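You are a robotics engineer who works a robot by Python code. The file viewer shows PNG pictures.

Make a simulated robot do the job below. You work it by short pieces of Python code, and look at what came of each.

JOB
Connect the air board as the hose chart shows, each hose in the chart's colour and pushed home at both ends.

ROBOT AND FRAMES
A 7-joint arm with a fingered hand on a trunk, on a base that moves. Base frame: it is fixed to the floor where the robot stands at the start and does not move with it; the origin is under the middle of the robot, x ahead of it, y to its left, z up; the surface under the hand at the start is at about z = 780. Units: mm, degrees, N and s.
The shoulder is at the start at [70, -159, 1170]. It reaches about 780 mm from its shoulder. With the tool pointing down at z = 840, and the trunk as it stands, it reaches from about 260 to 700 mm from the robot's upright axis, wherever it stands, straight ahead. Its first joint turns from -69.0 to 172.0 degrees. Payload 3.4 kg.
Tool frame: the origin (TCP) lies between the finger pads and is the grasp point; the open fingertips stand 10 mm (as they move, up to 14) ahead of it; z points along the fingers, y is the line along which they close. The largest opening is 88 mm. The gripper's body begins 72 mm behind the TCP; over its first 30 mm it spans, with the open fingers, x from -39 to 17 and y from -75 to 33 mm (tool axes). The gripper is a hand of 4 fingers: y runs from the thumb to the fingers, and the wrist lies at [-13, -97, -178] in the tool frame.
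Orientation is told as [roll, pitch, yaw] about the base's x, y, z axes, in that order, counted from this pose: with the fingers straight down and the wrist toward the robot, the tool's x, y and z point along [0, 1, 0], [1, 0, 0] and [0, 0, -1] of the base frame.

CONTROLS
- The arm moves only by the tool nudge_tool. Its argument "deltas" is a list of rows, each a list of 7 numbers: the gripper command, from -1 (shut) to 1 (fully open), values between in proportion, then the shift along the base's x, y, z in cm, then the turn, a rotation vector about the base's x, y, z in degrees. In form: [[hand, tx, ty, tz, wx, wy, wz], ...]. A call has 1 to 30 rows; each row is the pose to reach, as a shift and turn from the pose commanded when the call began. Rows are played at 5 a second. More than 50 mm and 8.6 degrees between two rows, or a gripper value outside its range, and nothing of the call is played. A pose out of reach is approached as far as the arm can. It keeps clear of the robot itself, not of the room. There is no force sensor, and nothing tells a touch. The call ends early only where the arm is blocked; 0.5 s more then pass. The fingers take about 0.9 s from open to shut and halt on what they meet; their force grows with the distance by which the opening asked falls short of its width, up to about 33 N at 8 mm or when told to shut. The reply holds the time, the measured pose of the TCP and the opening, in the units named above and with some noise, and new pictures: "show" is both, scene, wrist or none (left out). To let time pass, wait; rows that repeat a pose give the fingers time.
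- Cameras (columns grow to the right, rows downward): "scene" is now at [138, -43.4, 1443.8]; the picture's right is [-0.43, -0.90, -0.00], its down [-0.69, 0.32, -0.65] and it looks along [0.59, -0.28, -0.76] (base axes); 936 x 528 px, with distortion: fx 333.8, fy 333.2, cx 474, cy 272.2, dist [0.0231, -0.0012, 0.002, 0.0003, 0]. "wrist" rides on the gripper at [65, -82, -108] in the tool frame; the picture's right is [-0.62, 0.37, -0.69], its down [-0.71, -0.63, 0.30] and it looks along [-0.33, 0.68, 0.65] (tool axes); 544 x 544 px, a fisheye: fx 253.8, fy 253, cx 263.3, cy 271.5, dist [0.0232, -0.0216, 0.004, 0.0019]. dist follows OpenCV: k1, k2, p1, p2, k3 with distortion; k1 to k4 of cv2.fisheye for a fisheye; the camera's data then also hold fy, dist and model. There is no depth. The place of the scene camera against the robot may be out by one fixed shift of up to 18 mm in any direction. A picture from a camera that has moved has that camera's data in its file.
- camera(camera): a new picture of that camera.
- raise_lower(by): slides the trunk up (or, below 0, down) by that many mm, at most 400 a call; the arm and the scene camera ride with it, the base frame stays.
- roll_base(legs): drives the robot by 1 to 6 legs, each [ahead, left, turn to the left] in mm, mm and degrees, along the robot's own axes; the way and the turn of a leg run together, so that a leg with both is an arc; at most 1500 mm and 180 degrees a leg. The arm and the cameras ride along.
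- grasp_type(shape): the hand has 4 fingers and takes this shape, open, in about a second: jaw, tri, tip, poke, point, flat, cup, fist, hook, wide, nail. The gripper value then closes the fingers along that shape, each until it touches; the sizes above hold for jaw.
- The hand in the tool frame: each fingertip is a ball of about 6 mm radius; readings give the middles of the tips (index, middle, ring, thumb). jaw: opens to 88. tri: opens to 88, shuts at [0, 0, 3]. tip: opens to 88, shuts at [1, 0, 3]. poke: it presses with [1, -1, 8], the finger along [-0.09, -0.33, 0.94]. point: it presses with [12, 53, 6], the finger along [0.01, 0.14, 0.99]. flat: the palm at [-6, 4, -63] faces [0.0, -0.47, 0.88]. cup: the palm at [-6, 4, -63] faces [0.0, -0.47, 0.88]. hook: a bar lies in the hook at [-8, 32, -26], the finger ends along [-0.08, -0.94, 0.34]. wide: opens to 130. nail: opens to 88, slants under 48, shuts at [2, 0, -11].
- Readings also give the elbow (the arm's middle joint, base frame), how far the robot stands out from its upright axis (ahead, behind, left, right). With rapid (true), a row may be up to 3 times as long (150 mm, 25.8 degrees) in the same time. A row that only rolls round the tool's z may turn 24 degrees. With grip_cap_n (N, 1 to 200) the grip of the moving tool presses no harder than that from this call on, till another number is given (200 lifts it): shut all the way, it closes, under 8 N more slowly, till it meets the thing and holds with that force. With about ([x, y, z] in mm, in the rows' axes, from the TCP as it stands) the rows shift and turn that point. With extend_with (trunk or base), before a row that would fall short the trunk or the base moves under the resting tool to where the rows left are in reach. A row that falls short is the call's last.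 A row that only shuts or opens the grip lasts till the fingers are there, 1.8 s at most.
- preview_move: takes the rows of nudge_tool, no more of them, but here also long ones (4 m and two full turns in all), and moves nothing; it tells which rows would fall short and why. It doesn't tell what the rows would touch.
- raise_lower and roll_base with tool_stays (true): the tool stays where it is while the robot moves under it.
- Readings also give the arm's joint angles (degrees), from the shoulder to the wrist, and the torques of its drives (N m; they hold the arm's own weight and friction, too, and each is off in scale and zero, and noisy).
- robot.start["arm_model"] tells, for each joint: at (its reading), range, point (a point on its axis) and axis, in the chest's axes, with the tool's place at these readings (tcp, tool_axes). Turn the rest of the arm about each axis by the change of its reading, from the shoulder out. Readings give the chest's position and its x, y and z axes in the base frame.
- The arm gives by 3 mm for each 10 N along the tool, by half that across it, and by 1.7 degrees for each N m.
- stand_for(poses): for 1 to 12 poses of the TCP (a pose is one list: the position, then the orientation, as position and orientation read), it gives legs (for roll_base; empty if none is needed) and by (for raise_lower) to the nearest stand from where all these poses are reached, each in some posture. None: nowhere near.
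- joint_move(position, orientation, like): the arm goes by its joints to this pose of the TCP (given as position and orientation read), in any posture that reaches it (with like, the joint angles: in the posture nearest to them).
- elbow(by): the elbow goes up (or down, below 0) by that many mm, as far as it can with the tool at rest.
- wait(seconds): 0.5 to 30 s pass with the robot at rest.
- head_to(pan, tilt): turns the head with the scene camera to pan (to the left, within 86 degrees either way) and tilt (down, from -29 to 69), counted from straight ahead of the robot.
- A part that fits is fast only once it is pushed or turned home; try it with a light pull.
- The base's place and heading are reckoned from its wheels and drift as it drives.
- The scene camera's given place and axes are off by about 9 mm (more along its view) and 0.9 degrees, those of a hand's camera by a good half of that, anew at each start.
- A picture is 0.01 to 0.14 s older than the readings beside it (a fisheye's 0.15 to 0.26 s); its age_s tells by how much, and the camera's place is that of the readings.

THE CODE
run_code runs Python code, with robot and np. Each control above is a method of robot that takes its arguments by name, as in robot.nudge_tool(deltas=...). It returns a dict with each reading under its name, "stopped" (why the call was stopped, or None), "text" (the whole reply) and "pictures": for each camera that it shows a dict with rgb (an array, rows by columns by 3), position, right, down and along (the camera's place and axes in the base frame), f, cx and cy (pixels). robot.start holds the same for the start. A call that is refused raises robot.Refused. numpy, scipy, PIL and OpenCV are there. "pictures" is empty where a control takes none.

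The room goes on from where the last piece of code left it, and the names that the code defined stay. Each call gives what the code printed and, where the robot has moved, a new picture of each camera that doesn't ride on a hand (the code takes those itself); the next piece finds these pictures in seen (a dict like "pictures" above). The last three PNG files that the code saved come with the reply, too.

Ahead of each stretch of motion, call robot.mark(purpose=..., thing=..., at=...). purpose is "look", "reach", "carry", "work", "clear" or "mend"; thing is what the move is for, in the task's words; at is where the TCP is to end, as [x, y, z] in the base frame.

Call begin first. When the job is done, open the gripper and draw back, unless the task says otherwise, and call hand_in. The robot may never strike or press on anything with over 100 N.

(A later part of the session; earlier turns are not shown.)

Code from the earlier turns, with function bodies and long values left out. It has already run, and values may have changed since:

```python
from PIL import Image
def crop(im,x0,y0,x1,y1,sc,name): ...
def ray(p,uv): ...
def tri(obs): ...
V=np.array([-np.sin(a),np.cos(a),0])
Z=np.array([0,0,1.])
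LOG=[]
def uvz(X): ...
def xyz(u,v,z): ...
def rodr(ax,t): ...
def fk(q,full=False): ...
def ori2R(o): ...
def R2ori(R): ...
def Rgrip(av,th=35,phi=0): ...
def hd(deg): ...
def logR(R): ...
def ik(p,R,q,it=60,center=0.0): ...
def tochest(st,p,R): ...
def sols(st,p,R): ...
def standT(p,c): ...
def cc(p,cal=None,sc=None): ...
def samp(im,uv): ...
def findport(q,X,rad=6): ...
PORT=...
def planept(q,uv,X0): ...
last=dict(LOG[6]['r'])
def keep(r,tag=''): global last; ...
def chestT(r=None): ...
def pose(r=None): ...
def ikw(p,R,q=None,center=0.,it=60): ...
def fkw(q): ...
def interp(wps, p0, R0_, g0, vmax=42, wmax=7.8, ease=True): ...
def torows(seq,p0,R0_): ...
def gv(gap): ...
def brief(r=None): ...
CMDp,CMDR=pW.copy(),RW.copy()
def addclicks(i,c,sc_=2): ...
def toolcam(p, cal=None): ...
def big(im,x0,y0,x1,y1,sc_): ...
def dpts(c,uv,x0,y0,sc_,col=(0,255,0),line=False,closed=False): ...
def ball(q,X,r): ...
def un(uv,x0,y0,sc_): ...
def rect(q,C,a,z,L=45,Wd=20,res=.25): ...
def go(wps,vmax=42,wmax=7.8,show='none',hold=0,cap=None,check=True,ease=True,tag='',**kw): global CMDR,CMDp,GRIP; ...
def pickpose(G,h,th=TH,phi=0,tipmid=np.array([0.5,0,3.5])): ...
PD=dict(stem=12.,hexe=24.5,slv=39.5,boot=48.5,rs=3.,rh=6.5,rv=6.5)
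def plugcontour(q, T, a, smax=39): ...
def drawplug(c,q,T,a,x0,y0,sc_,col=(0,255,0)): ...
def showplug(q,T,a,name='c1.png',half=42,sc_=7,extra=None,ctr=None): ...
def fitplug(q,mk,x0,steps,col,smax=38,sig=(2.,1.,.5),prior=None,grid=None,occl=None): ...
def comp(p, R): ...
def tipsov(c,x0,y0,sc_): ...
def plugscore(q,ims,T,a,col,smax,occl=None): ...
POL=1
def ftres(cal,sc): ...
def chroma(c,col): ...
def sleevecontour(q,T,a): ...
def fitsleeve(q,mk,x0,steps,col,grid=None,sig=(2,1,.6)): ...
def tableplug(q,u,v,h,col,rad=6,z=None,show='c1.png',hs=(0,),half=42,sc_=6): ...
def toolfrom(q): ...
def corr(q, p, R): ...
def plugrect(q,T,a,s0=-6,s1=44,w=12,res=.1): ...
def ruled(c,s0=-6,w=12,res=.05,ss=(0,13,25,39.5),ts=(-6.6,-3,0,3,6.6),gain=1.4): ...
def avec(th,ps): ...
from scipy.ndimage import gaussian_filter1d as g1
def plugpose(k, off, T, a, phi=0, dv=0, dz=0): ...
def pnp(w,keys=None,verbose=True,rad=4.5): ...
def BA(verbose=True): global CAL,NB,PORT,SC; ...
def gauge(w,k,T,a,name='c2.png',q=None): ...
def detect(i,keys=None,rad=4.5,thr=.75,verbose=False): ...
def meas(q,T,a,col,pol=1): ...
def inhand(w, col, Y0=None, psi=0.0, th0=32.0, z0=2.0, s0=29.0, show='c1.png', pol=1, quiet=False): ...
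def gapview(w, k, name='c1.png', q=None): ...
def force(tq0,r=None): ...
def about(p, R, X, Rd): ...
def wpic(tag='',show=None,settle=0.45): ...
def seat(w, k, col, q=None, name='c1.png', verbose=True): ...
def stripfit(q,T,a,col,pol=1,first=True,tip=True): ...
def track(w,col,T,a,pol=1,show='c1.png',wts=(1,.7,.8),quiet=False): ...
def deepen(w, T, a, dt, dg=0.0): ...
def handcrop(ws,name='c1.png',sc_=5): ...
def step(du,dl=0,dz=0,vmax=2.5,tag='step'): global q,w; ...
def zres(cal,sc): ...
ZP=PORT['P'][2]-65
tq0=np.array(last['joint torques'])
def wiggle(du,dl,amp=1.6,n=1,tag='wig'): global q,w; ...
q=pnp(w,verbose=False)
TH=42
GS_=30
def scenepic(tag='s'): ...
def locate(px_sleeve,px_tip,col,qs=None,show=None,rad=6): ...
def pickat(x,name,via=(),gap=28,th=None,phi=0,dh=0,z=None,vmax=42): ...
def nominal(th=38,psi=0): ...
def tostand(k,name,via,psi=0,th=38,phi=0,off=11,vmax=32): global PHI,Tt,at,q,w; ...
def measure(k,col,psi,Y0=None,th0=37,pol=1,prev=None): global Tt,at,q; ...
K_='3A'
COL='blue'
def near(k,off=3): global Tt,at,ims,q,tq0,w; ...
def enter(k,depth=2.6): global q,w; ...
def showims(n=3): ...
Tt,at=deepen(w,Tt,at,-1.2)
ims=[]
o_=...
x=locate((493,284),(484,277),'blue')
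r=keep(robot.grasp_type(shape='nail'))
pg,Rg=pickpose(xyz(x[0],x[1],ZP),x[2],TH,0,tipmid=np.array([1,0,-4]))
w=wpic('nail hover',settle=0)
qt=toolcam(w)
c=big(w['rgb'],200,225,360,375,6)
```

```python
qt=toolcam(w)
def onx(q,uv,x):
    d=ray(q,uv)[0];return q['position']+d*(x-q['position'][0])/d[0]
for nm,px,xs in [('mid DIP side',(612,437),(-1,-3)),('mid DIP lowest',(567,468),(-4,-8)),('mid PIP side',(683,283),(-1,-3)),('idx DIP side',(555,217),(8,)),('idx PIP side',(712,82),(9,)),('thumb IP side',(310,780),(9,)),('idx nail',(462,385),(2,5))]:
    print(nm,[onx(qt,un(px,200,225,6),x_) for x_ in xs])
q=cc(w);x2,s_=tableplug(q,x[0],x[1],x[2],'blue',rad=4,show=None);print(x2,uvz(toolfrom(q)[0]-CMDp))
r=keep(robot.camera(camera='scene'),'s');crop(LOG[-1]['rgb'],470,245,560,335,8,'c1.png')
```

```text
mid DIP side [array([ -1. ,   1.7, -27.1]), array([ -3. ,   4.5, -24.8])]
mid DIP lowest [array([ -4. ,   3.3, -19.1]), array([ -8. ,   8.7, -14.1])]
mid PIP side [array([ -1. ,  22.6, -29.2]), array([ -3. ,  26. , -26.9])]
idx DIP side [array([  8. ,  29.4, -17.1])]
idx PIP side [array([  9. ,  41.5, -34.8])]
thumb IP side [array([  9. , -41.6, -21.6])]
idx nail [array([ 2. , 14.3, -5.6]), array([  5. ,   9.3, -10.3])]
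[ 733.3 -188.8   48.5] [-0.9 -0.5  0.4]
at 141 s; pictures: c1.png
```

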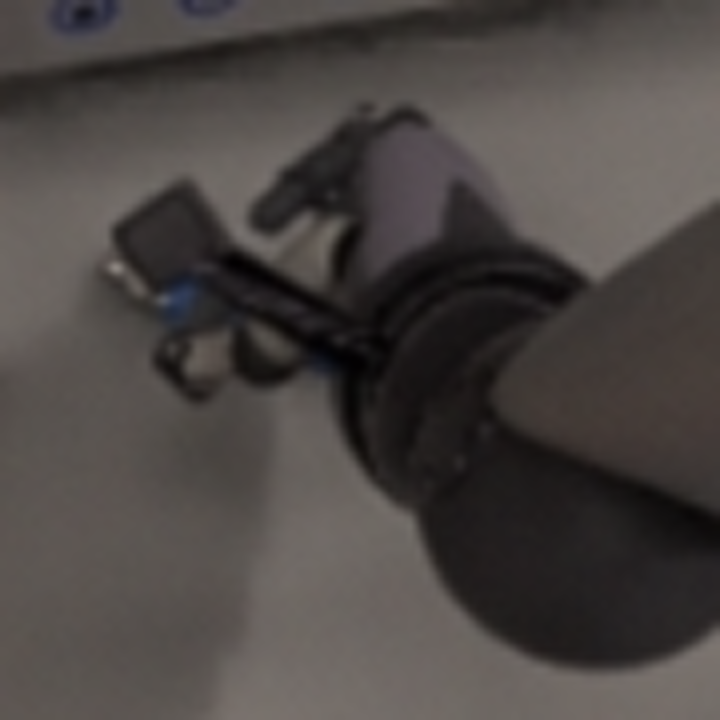

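```python
for p in LOG:
    if p['cam']=='wrist' and (p['tag'].startswith(('grip','lift')) or p['tag'] in('1B stand','3A stand','4B regrip','4B g3','4B pull2','1B wig')): print(p['tag'],p['r']['finger_gap'],p['r']['fingertips'])
TH=35;NM=np.array([1.5,-0.5,-11.3])
G=xyz(734.2,-188.6,ZP-1.0)-1.5*hd(48.5);pg,Rg=pickpose(G,48.5,TH,0,tipmid=NM)
go([(pg+12*Z,Rg,gv(24)),(pg,Rg)],vmax=10,hold=2);print('lag',uvz(np.array(last['position'])-CMDp),last['fingertips'])
go([(pg,Rg,-1)],hold=3,cap=8);print('gripped',last['finger_gap'],last['fingertips']);wA=wpic('grip nail',settle=0)
go([(pg+10*Z,Rg)],vmax=8,hold=2);print('lifted',last['finger_gap'],last['fingertips']);w=wpic('lift nail',settle=0)
def handcrop(ws,name='c1.png',sc_=5):
    c=np.hstack([big(w['rgb'],215,255,335,360,sc_) for w in ws]);Image.fromarray(np.clip(c*min(2.,220/np.percentile(c,90)),0,255).astype(np.uint8)).save(name)
handcrop([wA,w])
```

```text
grip1 12.1 [[-0.3, 12.5, 3.6], [-7.2, -3.2, -39.8], [-20.9, -5.6, -46.5], [1.1, -13.3, 3.1]]
lift1 5.4 [[1.4, 9.2, 2.8], [-7.6, -2.4, -49.8], [-20.8, -2.4, -55.6], [0.8, -10.0, 2.1]]
4B regrip 4.7 [[0.7, 9.8, 4.7], [-7.6, -2.6, -46.9], [-20.8, -5.7, -52.2], [-0.3, -9.0, 1.4]]
4B g3 2.9 [[2.5, 9.3, 4.0], [-7.8, -2.7, -46.8], [-20.2, -5.8, -51.8], [0.5, -10.2, 3.0]]
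4B pull2 1.5 [[0.3, 9.3, 3.9], [-7.4, -1.7, -49.5], [-21.2, -4.2, -55.8], [-2.3, -10.1, 3.7]]
grip r2 10.1 [[0.2, 12.3, 2.4], [-8.1, -2.5, -44.5], [-21.0, -6.0, -51.8], [1.4, -6.7, 2.2]]
lift r2 10.5 [[0.2, 12.3, 2.4], [-7.7, -2.6, -50.0], [-21.2, -3.4, -54.6], [-1.1, -9.7, 1.7]]
1B stand 10.5 [[1.1, 11.3, 3.0], [-7.7, -2.6, -50.0], [-21.2, -3.4, -54.6], [0.4, -7.3, 1.7]]
grip r2b 7.9 [[1.4, 10.0, 3.7], [-7.7, -4.4, -39.1], [-21.6, -5.4, -47.2], [1.7, -13.2, 2.8]]
lift r2b 7.2 [[0.4, 7.9, 3.2], [-6.3, -3.2, -47.8], [-21.3, -4.5, -53.6], [-0.3, -12.0, 1.3]]
1B stand 8.5 [[0.4, 7.9, 3.2], [-7.1, -2.0, -49.2], [-21.4, -4.0, -55.2], [1.3, -12.5, 2.0]]
1B wig 9.1 [[-0.2, 11.4, 3.5], [-6.7, -2.1, -50.5], [-21.6, -3.8, -55.0], [-0.3, -8.2, 1.6]]
1B wig 9.2 [[-0.2, 11.4, 3.5], [-6.7, -2.1, -50.5], [-21.6, -3.8, -55.0], [1.1, -7.6, 1.5]]
1B wig 9.5 [[-0.2, 11.4, 3.5], [-6.7, -2.1, -50.5], [-21.6, -3.8, -55.0], [1.1, -7.6, 1.5]]
grip blue hose for 3A, first plug 16.0 [[0.5, 10.2, 1.9], [-5.8, -2.7, -49.3], [-21.0, -4.6, -55.6], [1.5, -7.7, 0.3]]
3A stand 10.3 [[0.5, 9.5, 3.5], [-6.2, -1.6, -50.0], [-21.0, -4.6, -55.6], [-0.2, -8.2, 1.6]]
lag [ 0.2 -1.2  1.4] [[0.8, 18.7, -9.6], [-8.3, -2.7, -39.8], [-20.8, -7.6, -46.6], [1.1, -20.4, -12.0]]
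gripped 6.8 [[3.0, 8.1, -9.4], [-6.6, -2.8, -47.1], [-20.8, -7.1, -51.8], [1.9, -12.6, -11.4]]
lifted 6.5 [[3.0, 8.1, -9.4], [-6.9, -1.3, -49.6], [-20.4, -3.9, -55.8], [1.9, -12.6, -11.4]]
at 146 s; pictures: scene, c1.png
```

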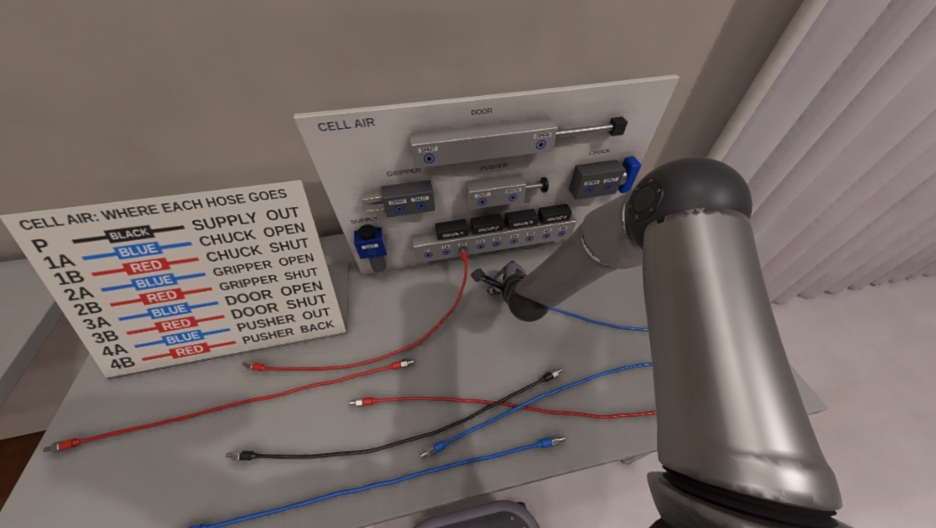

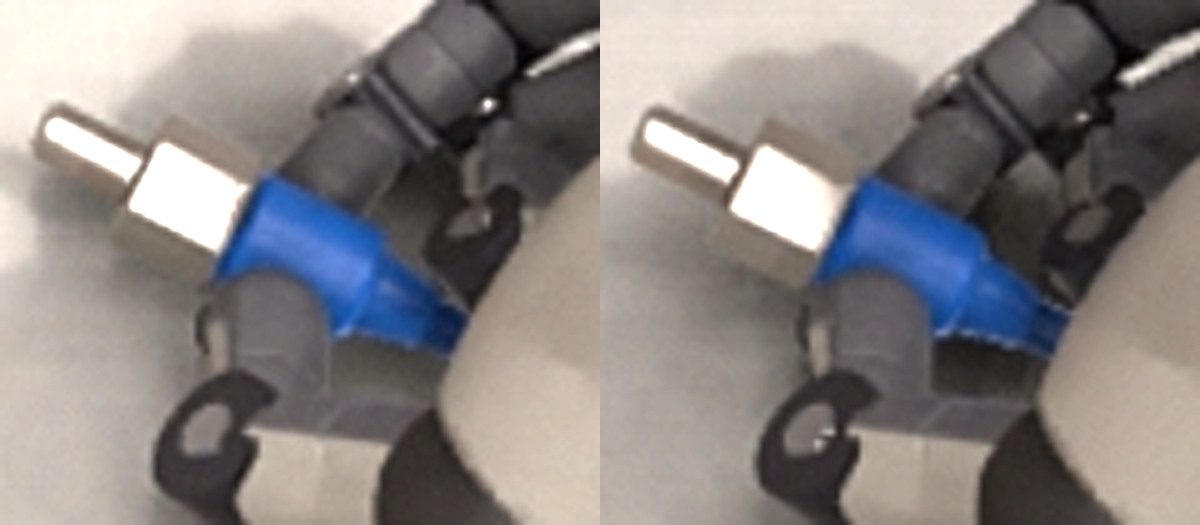

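```python
robot.mark(purpose='carry',thing='blue hose, first plug to port 3A',at=list(PORT['3A']-19*NB))
wA=w
go([(CMDp+xyz(-8,-15,28),Rgrip(hd(35),TH))],vmax=15,wmax=5,hold=3,cap=16);print(last['finger_gap'],last['fingertips']);w=wpic('lift nail2',settle=0)
handcrop([wA,w])
```

```text
5.9 [[2.7, 7.6, -9.6], [-6.9, -1.3, -49.6], [-20.4, -3.9, -55.8], [2.4, -12.5, -11.8]]
at 147 s; pictures: scene, c1.png
```

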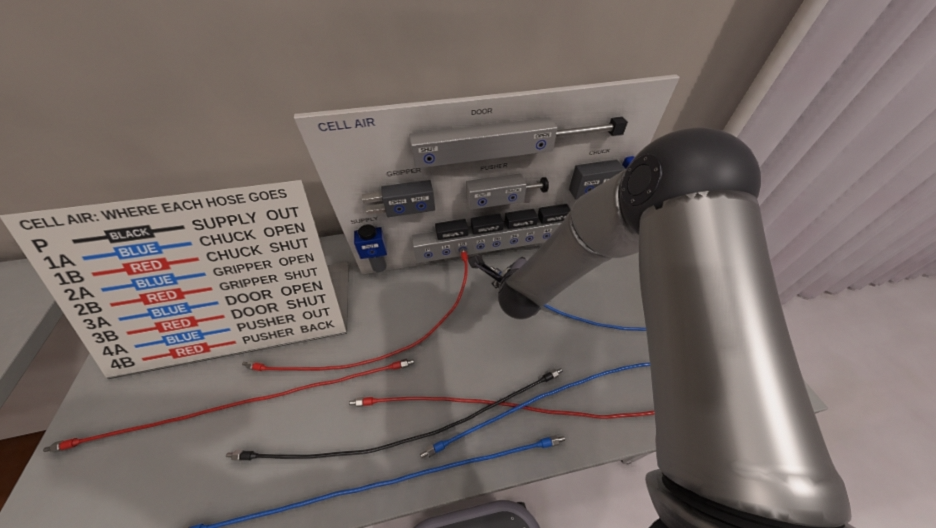

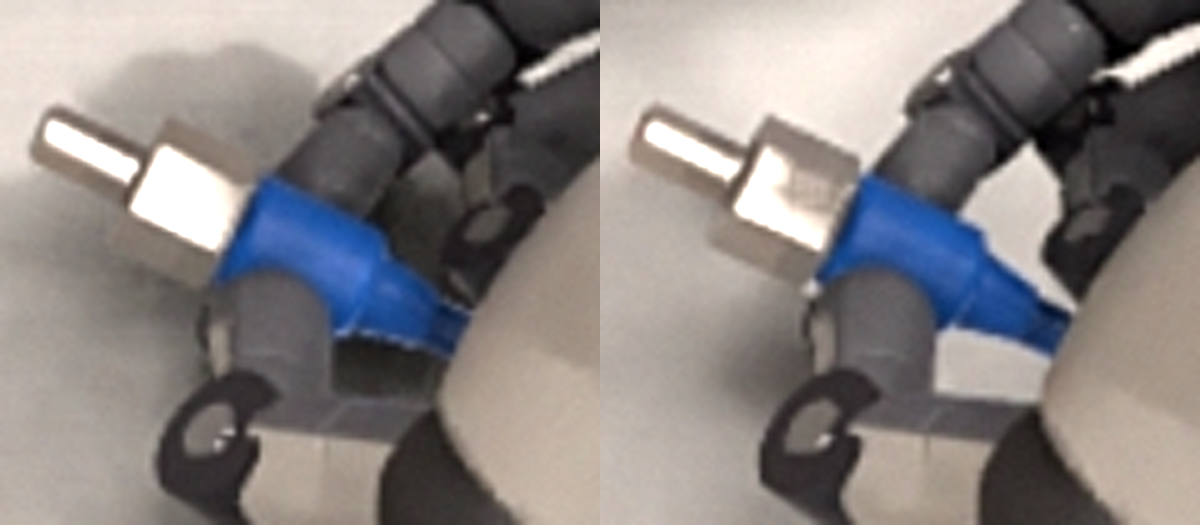

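```python
def nominal(th=33,psi=0): a=avec(th,psi);return np.array([1.5,-2.3,-13.])+31.5*a,a
def feats(q,T,a,col,pol=1,first=False):
    f=stripfit(q,T,a,col,pol,first);res=.1;W=14;S0=-10
    c=plugrect(q,T,a,S0,48,W,res).astype(np.float32);t_=np.arange(W,-W,-res);s_=np.arange(S0,48,res)
    L=np.log(c.mean(-1)+20);C=chroma(c,col);tl=lambda a_,b_:slice(int((W-b_)/res),int((W-a_)/res));sl=lambda a_,b_:slice(int((a_-S0)/res),int((b_-S0)/res))
    def ext(y,c0,rg,sg):
        g=g1(y,3,order=1)*sg;m=np.where(np.abs(s_-c0)<rg)[0];j=m[g[m].argmax()];a_,b_,c_=g[j-1:j+2];return s_[j]+res*np.clip((a_-c_)/(2*(a_-2*b_+c_)-1e-12),-.5,.5)
    t1,t2,t3=f['t'];sj=ext(C[tl(t3-3.5,t3+1)].mean(0),f['sj'],2,1)
    Lc=np.minimum(L,np.median(L[tl(t1-2,t1+2),sl(max(sj-27.5,-9.9),max(sj-25.7,-9))])) if pol>0 else L
    f.update(sjc=sj,tip=ext(Lc[tl(t1-2.2,t1+2.2)].mean(0),sj-24,1.8,-pol),end=ext(C[tl(t3-6.1,t3-5.3)].mean(0),sj+16,2.2,-1))
    return f
def inhand(w,col,Y0=None,psi=0.,th0=33.,z0=-13.,s0=31.,show=None,pol=1,quiet=False):
    qt=toolcam(w);ft=np.array(w['r']['fingertips']);mid=(ft[0]+ft[3])/2;Y0=mid[1] if Y0 is None else Y0
    a=avec(th0,psi);T=np.array([1.5,Y0,z0])+s0*a;G0=np.array([mid[0],Y0,mid[2]])
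    for it in range(4):
        ah=np.array([a[0],0,a[2]]);ah/=np.linalg.norm(ah);pn=np.array([0,1,0])*np.cos(np.radians(psi))-ah*np.sin(np.radians(psi))
        def hit(X):
            d=X-qt['position'];return qt['position']+d*((G0-qt['position'])@pn)/(d@pn)
        f=feats(qt,T,a,col,pol,it==0);k=np.polyfit([6.5,17,31.5],f['t'],1,w=np.array([1,.7,.9])*np.r_[np.clip(f['v']/1.5,.05,1),1])
        d=T-15*a-qt['position'];n=np.cross(a,d);n/=np.linalg.norm(n);st=(f['tip']+f['sj']-24+f['end']-40)/3
        A_=hit(T-st*a+np.polyval(k,st)*n);B_=hit(T-(st+30)*a+np.polyval(k,st+30)*n);T=A_;a=(A_-B_)/np.linalg.norm(A_-B_)
    if not quiet: report(w,T,a,f,mid)
    return T,a
def report(w,T,a,f,mid=None,qt=None):
    qt=qt or toolcam(w);d=T-24*a-qt['position'];al=np.degrees(np.arcsin(d@a/np.linalg.norm(d)));Ln=f['end']-f['tip']
    s=''
    if mid is not None: s='th %.1f psi %.1f grip s %.1f above %.1f |'%(np.degrees(np.arctan2(a[2],a[0])),np.degrees(np.arcsin(a[1])),(T-mid)@a,(T-mid)@np.array([a[2],0,-a[0]]))
    with np.printoptions(precision=2): print('T',T,s,'t',f['t'],'r',f['r'],'v',f['v'],'| total %.2f  junction %.2f  view %.1f'%(Ln,(f['sjc']-f['tip'])-.6*Ln,al))
def measure(k,col,psi,Y0=None,th0=33,pol=1,prev=None):
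    global q,Tt,at
    Tt,at=inhand(w,col,Y0=Y0,psi=psi,th0=th0,pol=pol);q=gauge(w,k,Tt,at,name=None)
    A=ruled(plugrect(toolcam(w),Tt,at,s0=-6,s1=50,res=.05,w=10),s0=-6,w=10,res=.05,ss=(0,12,24,40),ts=(-7.5,-3.2,3.2,7.5),gain=1.5)
    B=np.hstack([big(x_['rgb'],215,255,327,345,5) for x_ in (prev or w,w)]);B=np.clip(B*min(2.,220/np.percentile(B,90)),0,255).astype(np.uint8)
    Image.fromarray(np.vstack([A[:,:1120],B[:,:1120]])).save('c1.png')
wgrip=[p for p in LOG if p['tag']=='grip nail'][0]
for ww in (wgrip,w): T,a=inhand(ww,'blue',th0=35)
p,R=toolfrom(cc(wgrip));T,a=inhand(wgrip,'blue',th0=35,quiet=True);print('z on table',(p+R@(T-20*a))[2],(p+R@a-p)[2])
wA=w;PHI=0;T,a=nominal(32,-2);p1,R1=plugpose(K_,11,T,a)
go([(p1-14*NB+3*V,Rgrip(hd(8),33)),(p1,R1)],vmax=22,wmax=6,hold=4);print(last['finger_gap'],last['fingertips'])
w=wpic('3A stand',settle=0);measure(K_,COL,-2,prev=wA)
```

```text
T [23.73 -2.25 12.01] th 48.3 psi 0.0 grip s 30.9 above 1.0 | t [ 0.   -0.55  0.1 ] r [3.5  8.05] v [2.44 0.43] | total 41.28  junction 0.82  view 14.3
T [29.12 -2.45  6.11] th 33.6 psi 0.0 grip s 31.4 above 0.7 | t [-0.05  0.15  0.  ] r [3.55 8.05] v [2.76 3.12] | total 40.15  junction 1.67  view 2.9
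z on table 785.7782581058975 -0.23159785989639659
5.9 [[2.7, 7.6, -9.6], [-6.9, -1.3, -49.6], [-20.4, -3.9, -55.8], [2.4, -12.5, -11.8]]
T [29.93 -3.54  4.44] th 30.8 psi -2.0 grip s 31.3 above 1.0 | t [-0.05  0.15  0.  ] r [3.55 7.95] v [3.93 2.94] | total 39.73  junction 1.93  view -0.6
pnp ['2A', '2B', '3A'] d [ 0.26 -0.25  0.33] [ 0.07 -0.03 -0.19] rms 0.08
tip to port 3A: before face 10.9, left 0.3, up 0.6; axis left 0.0 deg, up 1.2 deg
at 150 s; pictures: scene, c1.png
```

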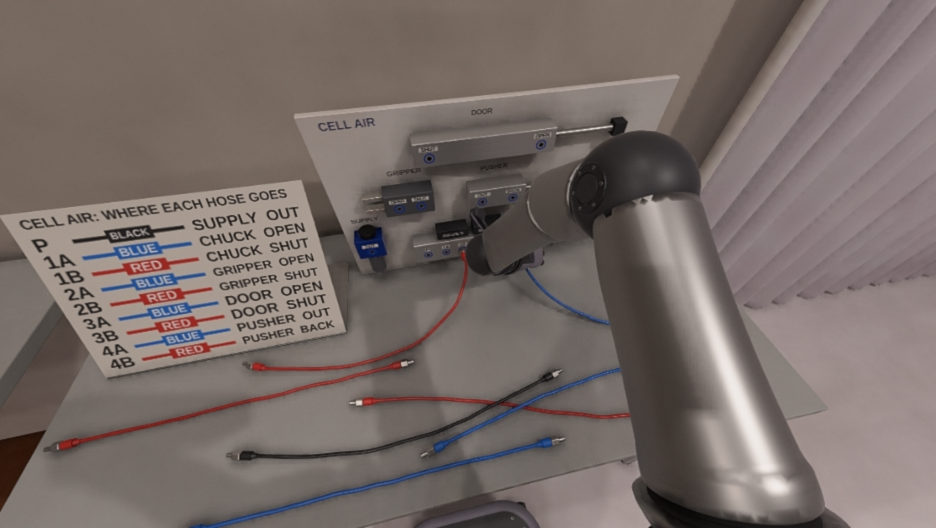

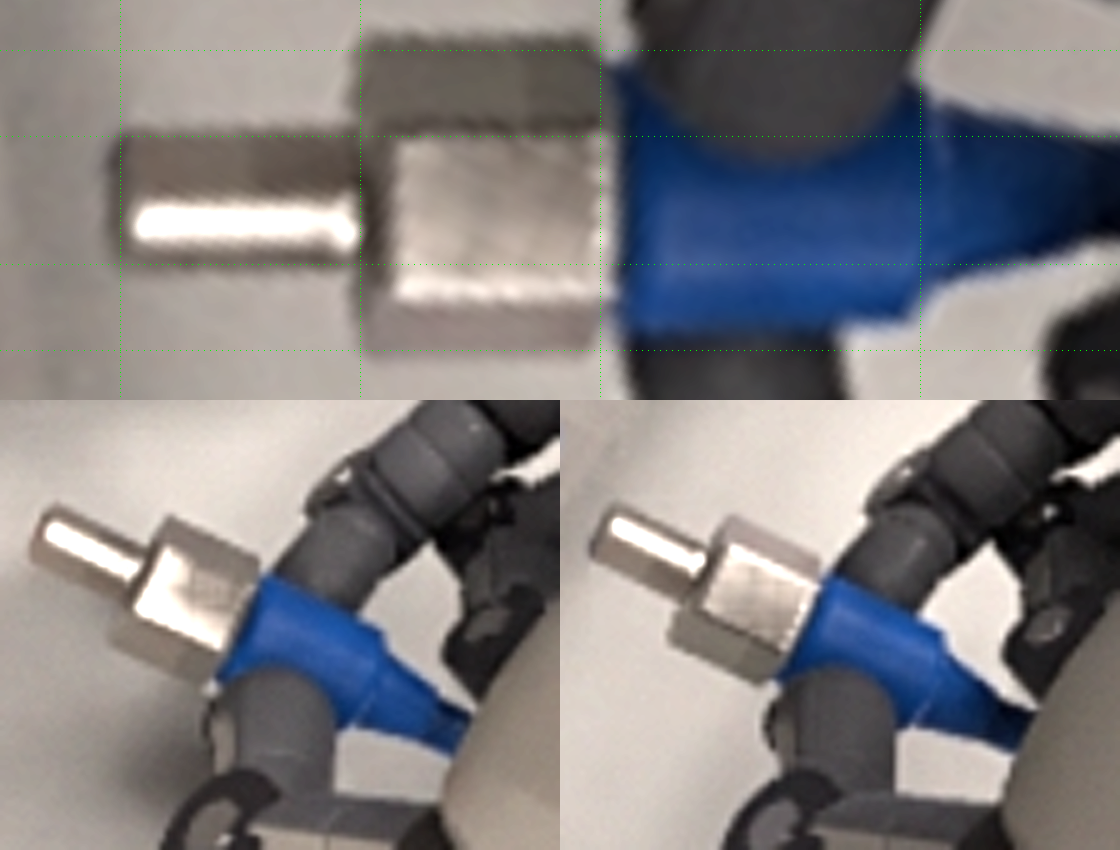

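```python
import inspect
w=wpic('3A stand again',show=2)
qs=scenepic();Image.fromarray(qs['rgb']).resize((1872,1056),Image.LANCZOS).save('s.png')
```

```text
at 150 s; pictures: w0.png, s.png
```

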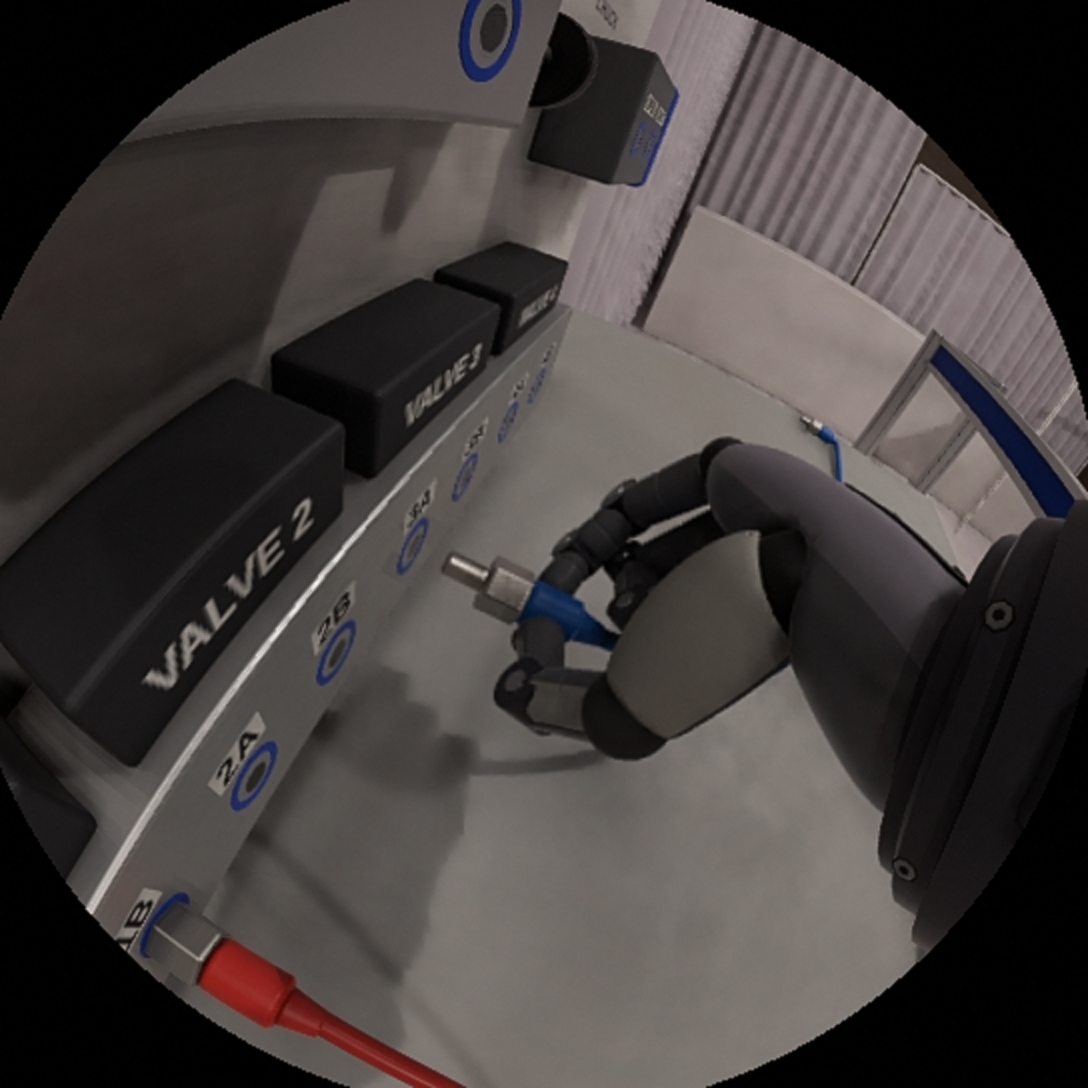

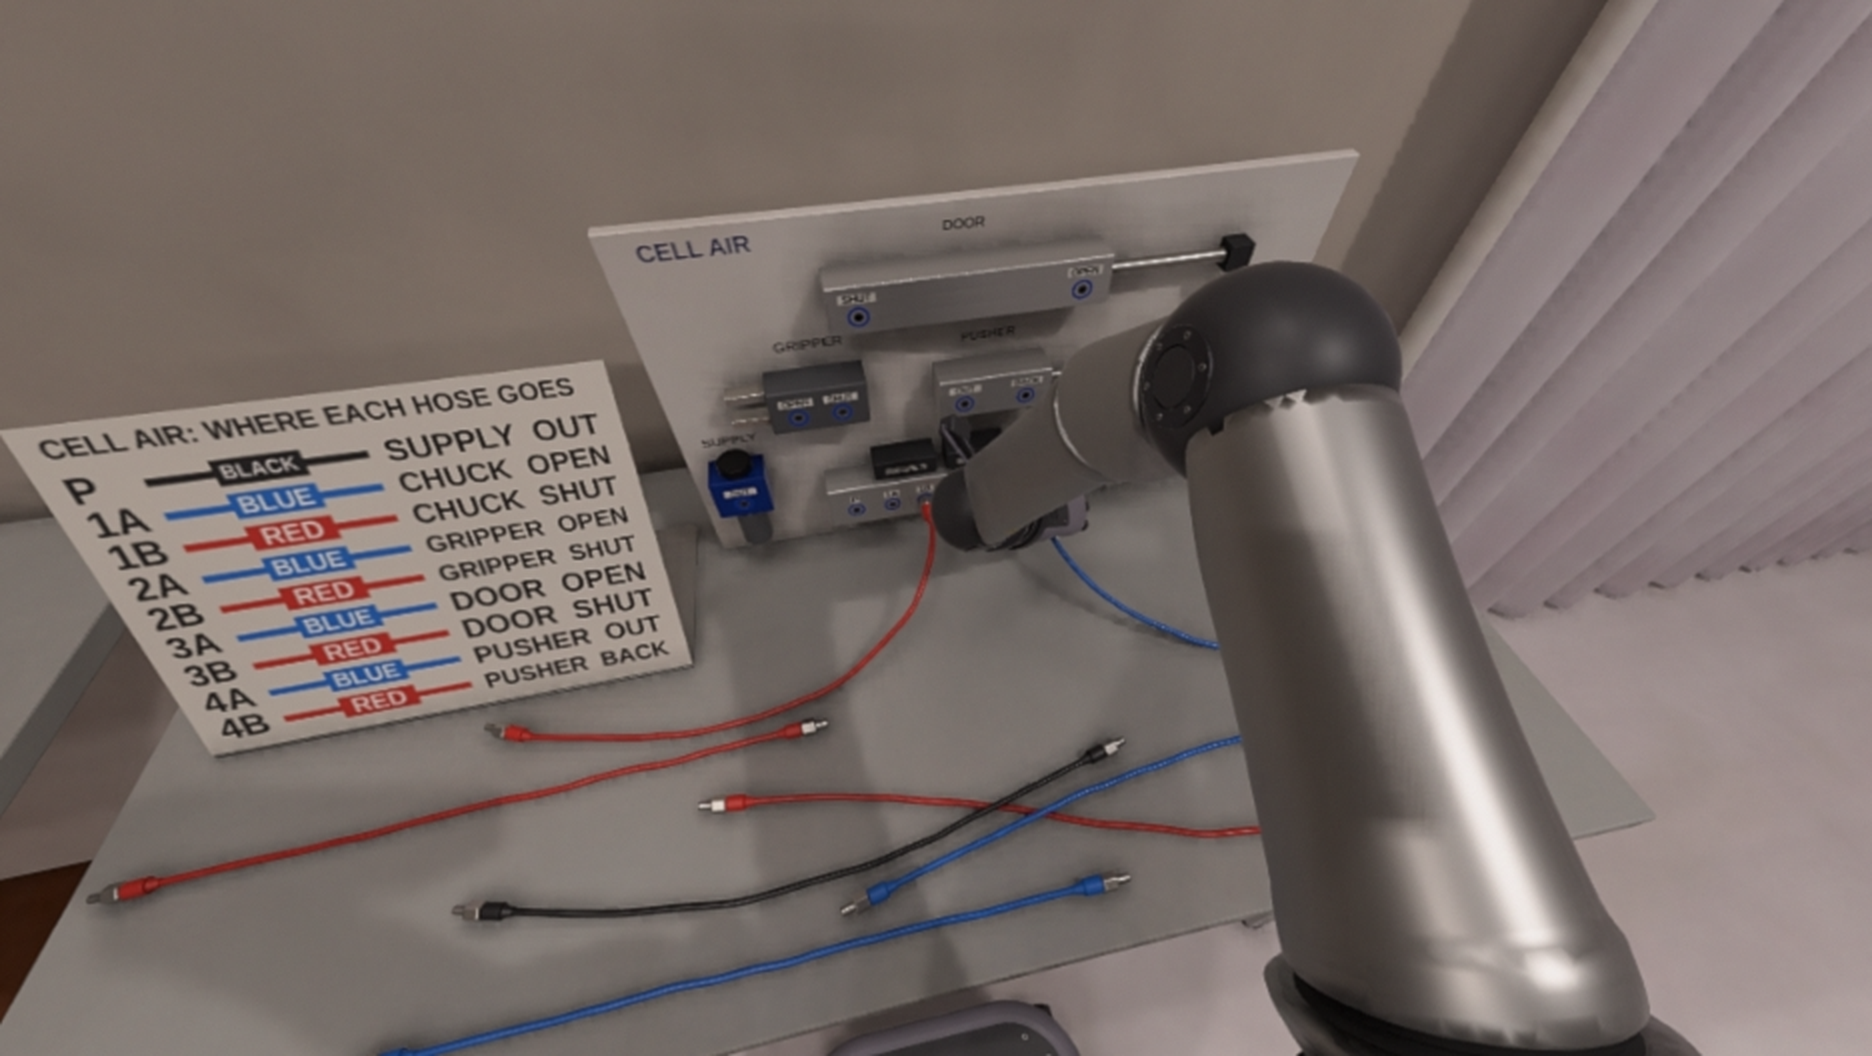

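```python
def wavg(n=6,tag='avg'):
    ps=[robot.camera(camera='wrist') for _ in range(n-1)]
    w_=wpic(tag,settle=0)
    rgb=np.mean([p['pictures']['wrist']['rgb'].astype(np.float32) for p in ps]+[w_['rgb'].astype(np.float32)],0)
    w_['rgb']=np.clip(rgb+.5,0,255).astype(np.uint8);return w_
w=wavg(5)
c=big(w['rgb'],185,245,325,345,8);Image.fromarray(np.clip(c*1.6,0,255).astype(np.uint8)).save('c2.png')
measure('3A','blue',-2)
print(PD); print(last['time'] if 'time' in last else last.keys())
```

```text
T [29.89 -3.54  4.5 ] th 31.2 psi -2.0 grip s 31.3 above 1.2 | t [-0.05  0.15 -0.1 ] r [3.55 7.95] v [3.94 2.91] | total 39.72  junction 1.92  view -0.3
pnp ['2A', '2B', '3A'] d [ 0.26 -0.27  0.34] [ 0.08 -0.03 -0.19] rms 0.09
tip to port 3A: before face 10.9, left 0.3, up 0.5; axis left 0.0 deg, up 0.8 deg
{'stem': 12.0, 'hexe': 24.0, 'slv': 40.0, 'boot': 48.5, 'rs': 3.2, 'rh': 7.2, 'rv': 6.6}
dict_keys(['stopped', 'clock', 'position', 'orientation', 'finger_gap', 'shape', 'fingertips', 'joint angles', 'joint torques', 'elbow', 'trunk travel left (down, up)', 'robot x, y, heading', 'stands out', 'chest position', 'chest axes', 'head pan, tilt', 'taken', "joints allow a turn about the tool's z of"])
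at 150 s; pictures: c2.png, c1.png
```

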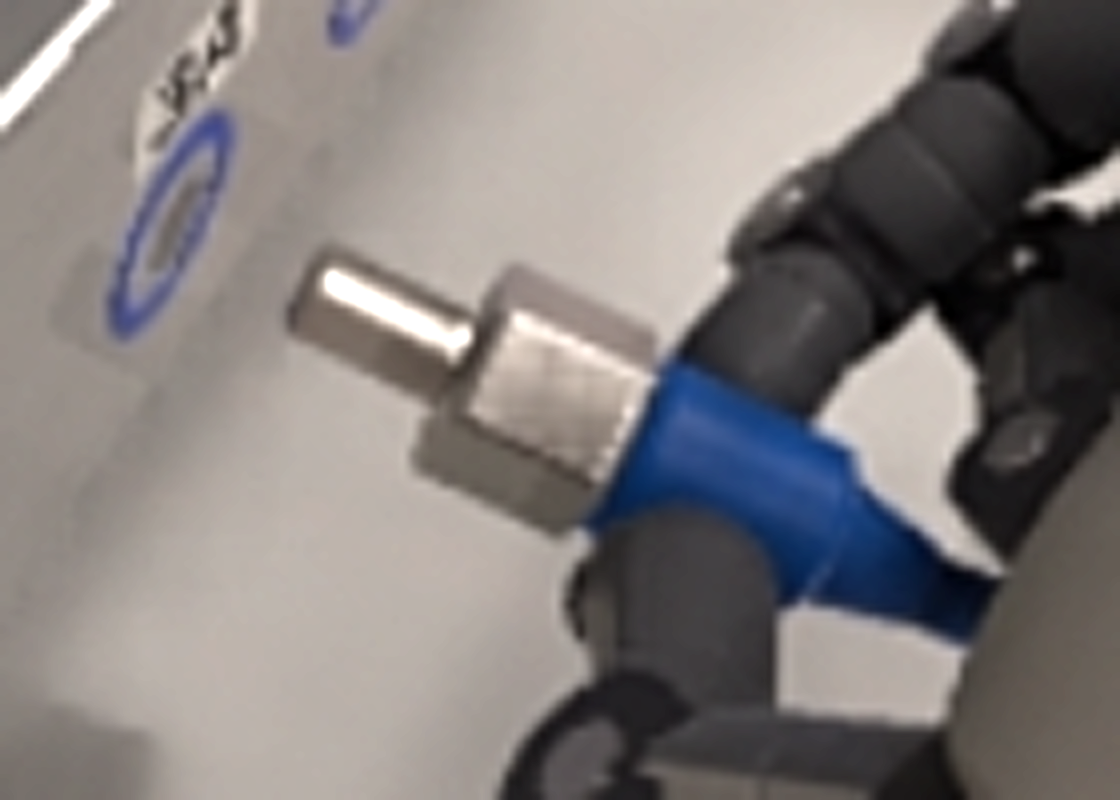

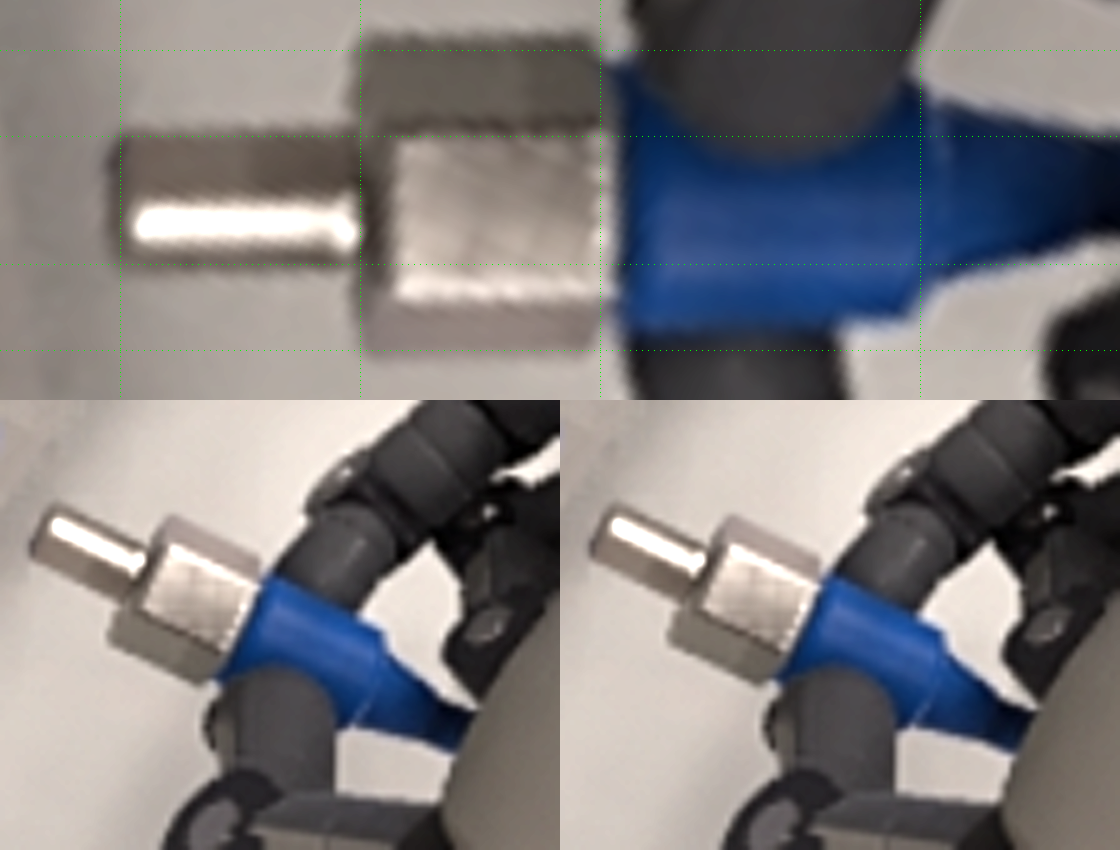

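```python
def strip_tool(i,col,psi=0,th0=35,z0=-13.,Y0=None):
    w_=LOG[i];T,a=inhand(w_,col,psi=psi,th0=th0,z0=z0,Y0=Y0)
    c=plugrect(toolcam(w_),T,a,s0=-4,s1=50,res=.06,w=10);g=min(2.2,215/np.percentile(c,90))
    return ruled(c,s0=-4,w=10,res=.06,ss=(0,12,24,40),ts=(-7.5,7.5),gain=g)
S=[strip_tool(i,'blue') for i in (88,89,90)]+[strip_tool(94,'blue',psi=-2)]
Image.fromarray(np.vstack(S)).save('c1.png')
S=[]
for i in (77,):
    q_=pnp(LOG[i]);c=plugrect(q_,PORT['1B']+12.4*NB,NB,s0=-4,s1=50,res=.06,w=10);S.append(ruled(c,s0=-4,w=10,res=.06,ss=(0,12,24,40),ts=(-7.5,7.5),gain=1.5))
    d=PORT['1B']-q_['position'];print('view',np.degrees(np.arcsin(d@NB/np.linalg.norm(d))),np.linalg.norm(d))
c=plugrect(q,PORT['1B']+12.4*NB,NB,s0=-4,s1=50,res=.06,w=10);S.append(ruled(c,s0=-4,w=10,res=.06,ss=(0,12,24,40),ts=(-7.5,7.5),gain=1.5))
d=PORT['1B']-q['position'];print('view',np.degrees(np.arcsin(d@NB/np.linalg.norm(d))),np.linalg.norm(d))
Image.fromarray(np.vstack(S)).save('c2.png')
```

```text
T [23.73 -2.25 12.01] th 48.3 psi 0.0 grip s 30.9 above 1.0 | t [ 0.   -0.55  0.1 ] r [3.5  8.05] v [2.44 0.43] | total 41.28  junction 0.82  view 14.3
T [29.06 -2.25  6.13] th 32.7 psi 0.0 grip s 31.3 above 0.5 | t [ 0.05 -1.2   0.  ] r [3.45 6.3 ] v [2.41 0.55] | total 41.19  junction 1.05  view 2.2
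T [29.12 -2.45  6.11] th 33.6 psi 0.0 grip s 31.4 above 0.7 | t [-0.05  0.15  0.  ] r [3.55 8.05] v [2.76 3.12] | total 40.15  junction 1.67  view 2.9
T [29.91 -3.54  4.48] th 31.2 psi -2.0 grip s 31.3 above 1.2 | t [-0.05  0.15 -0.1 ] r [3.55 7.95] v [3.93 2.91] | total 39.72  junction 1.92  view -0.3
pnp ['P', '1A', 'PO'] d [0.39 0.38 1.19] [ 0.08  0.02 -0.01] rms 0.10
view 15.803679496215198 158.21341083574222
view 17.412070759692643 120.07098770195245
at 150 s; pictures: c1.png, c2.png
```

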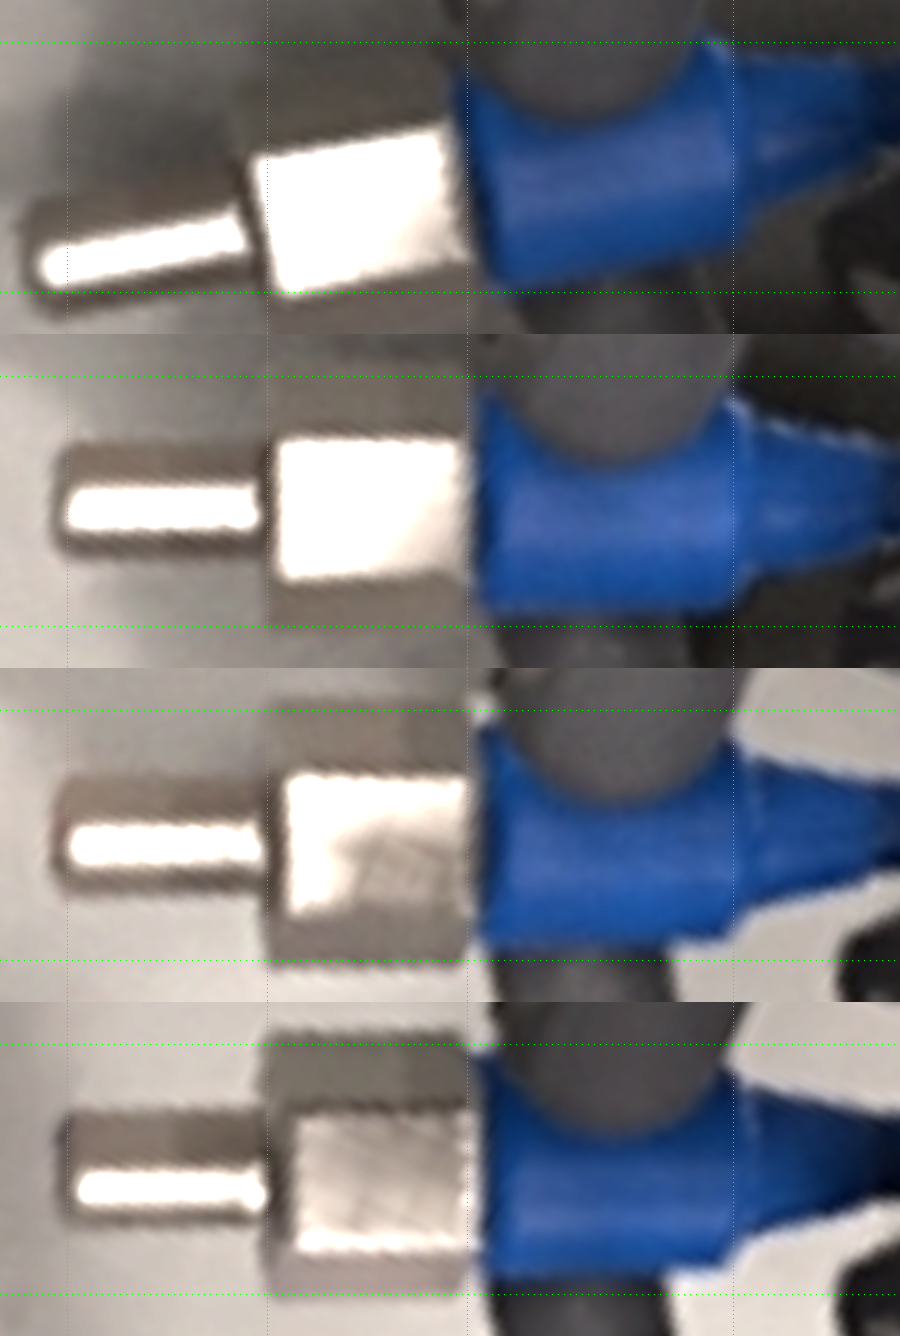

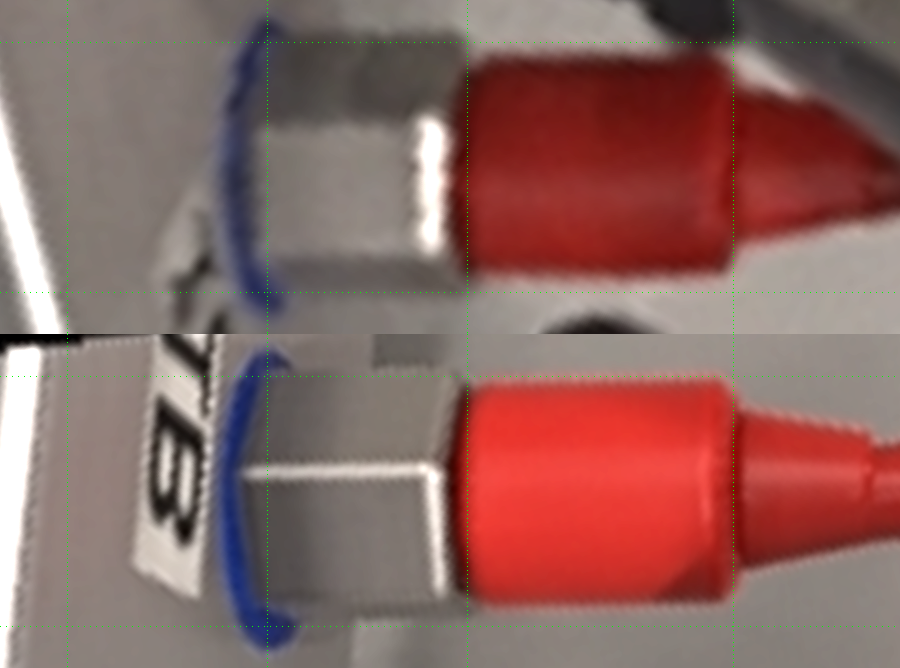

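```python
def ontable(i,col,x0=None):
    w_=LOG[i];qq=cc(w_);p,R=toolfrom(qq)
    if x0 is None:
        G=p+R@np.array([0,0,3.]);Gu=uvz(G);ax=R@avec(35,0);h=np.degrees(np.arctan2(uvz(ax)[1],uvz(ax)[0]));x0=[Gu[0],Gu[1],h]
    x,s_=tableplug(qq,*x0,col,rad=12,show=None,hs=(-8,0,8))
    a=hd(x[2]);T=xyz(x[0],x[1],ZP)+GS_*a
    for it in range(4):
        f=feats(qq,T,a,col,1,it==0);k=np.polyfit([6.5,17,31.5],f['t'],1,w=np.array([1,.3,.9]))
        d=T-15*a-qq['position'];n=np.cross(a,d);n/=np.linalg.norm(n);st=(f['tip']+f['sj']-24+f['end']-40)/3
        hit=lambda X:qq['position']+(X-qq['position'])*(ZP-qq['position'][2])/(X-qq['position'])[2]
        A_=hit(T-st*a+np.polyval(k,st)*n);B_=hit(T-(st+30)*a+np.polyval(k,st+30)*n);T=A_;a=(A_-B_)/np.linalg.norm(A_-B_)
    d=T-24*a-qq['position'];al=np.degrees(np.arcsin(d@a/np.linalg.norm(d)));Ln=f['end']-f['tip']
    print(i,col,'dist %.0f view %.1f total %.2f junction %.2f'%(np.linalg.norm(d),al,Ln,f['sjc']-f['tip']-.6*Ln),f['t'],f['r'])
    c=plugrect(qq,T,a,s0=-4,s1=50,res=.07,w=10);g=min(2.2,215/np.percentile(c,90))
    return ruled(c,s0=-4,w=10,res=.07,ss=(0,12,24,40),ts=(-7.5,7.5),gain=g)
S=[]
for i,col in [(8,'red'),(9,'red'),(49,'red'),(50,'red'),(59,'red'),(79,'blue'),(86,'blue'),(88,'blue')]:
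    try: S.append(ontable(i,col))
    except Exception as e: print(i,e)
Image.fromarray(np.hstack([np.vstack(S[:4]),np.vstack(S[4:8])])).save('c1.png')
```

```text
8 red dist 183 view 3.9 total 39.19 junction -1.20 [ 0.  -0.9  0. ] [3.4 7.7]
9 red dist 150 view 5.8 total 39.32 junction 0.87 [ 0.  -0.3  0. ] [3.6 8.1]
49 red dist 195 view 10.8 total 40.57 junction -1.99 [ 0.  -0.9  0.2] [3.  8.1]
50 red dist 157 view 7.6 total 40.12 junction -1.11 [-0.   0.7  0. ] [3.2 7.8]
59 red dist 182 view 16.6 total 38.39 junction -0.83 [-0.1  1.2 -0.1] [3.6 6.3]
79 blue dist 155 view 3.2 total 39.12 junction -1.24 [ 0.1 -1.2  0.1] [2.9 8.1]
86 blue dist 185 view 5.4 total 41.59 junction 0.44 [ 0.  -1.2  0. ] [3.6 8.1]
88 blue dist 141 view -2.8 total 38.92 junction -0.07 [ 0.1 -0.6  0. ] [3.3 7.8]
at 150 s; pictures: c1.png
```

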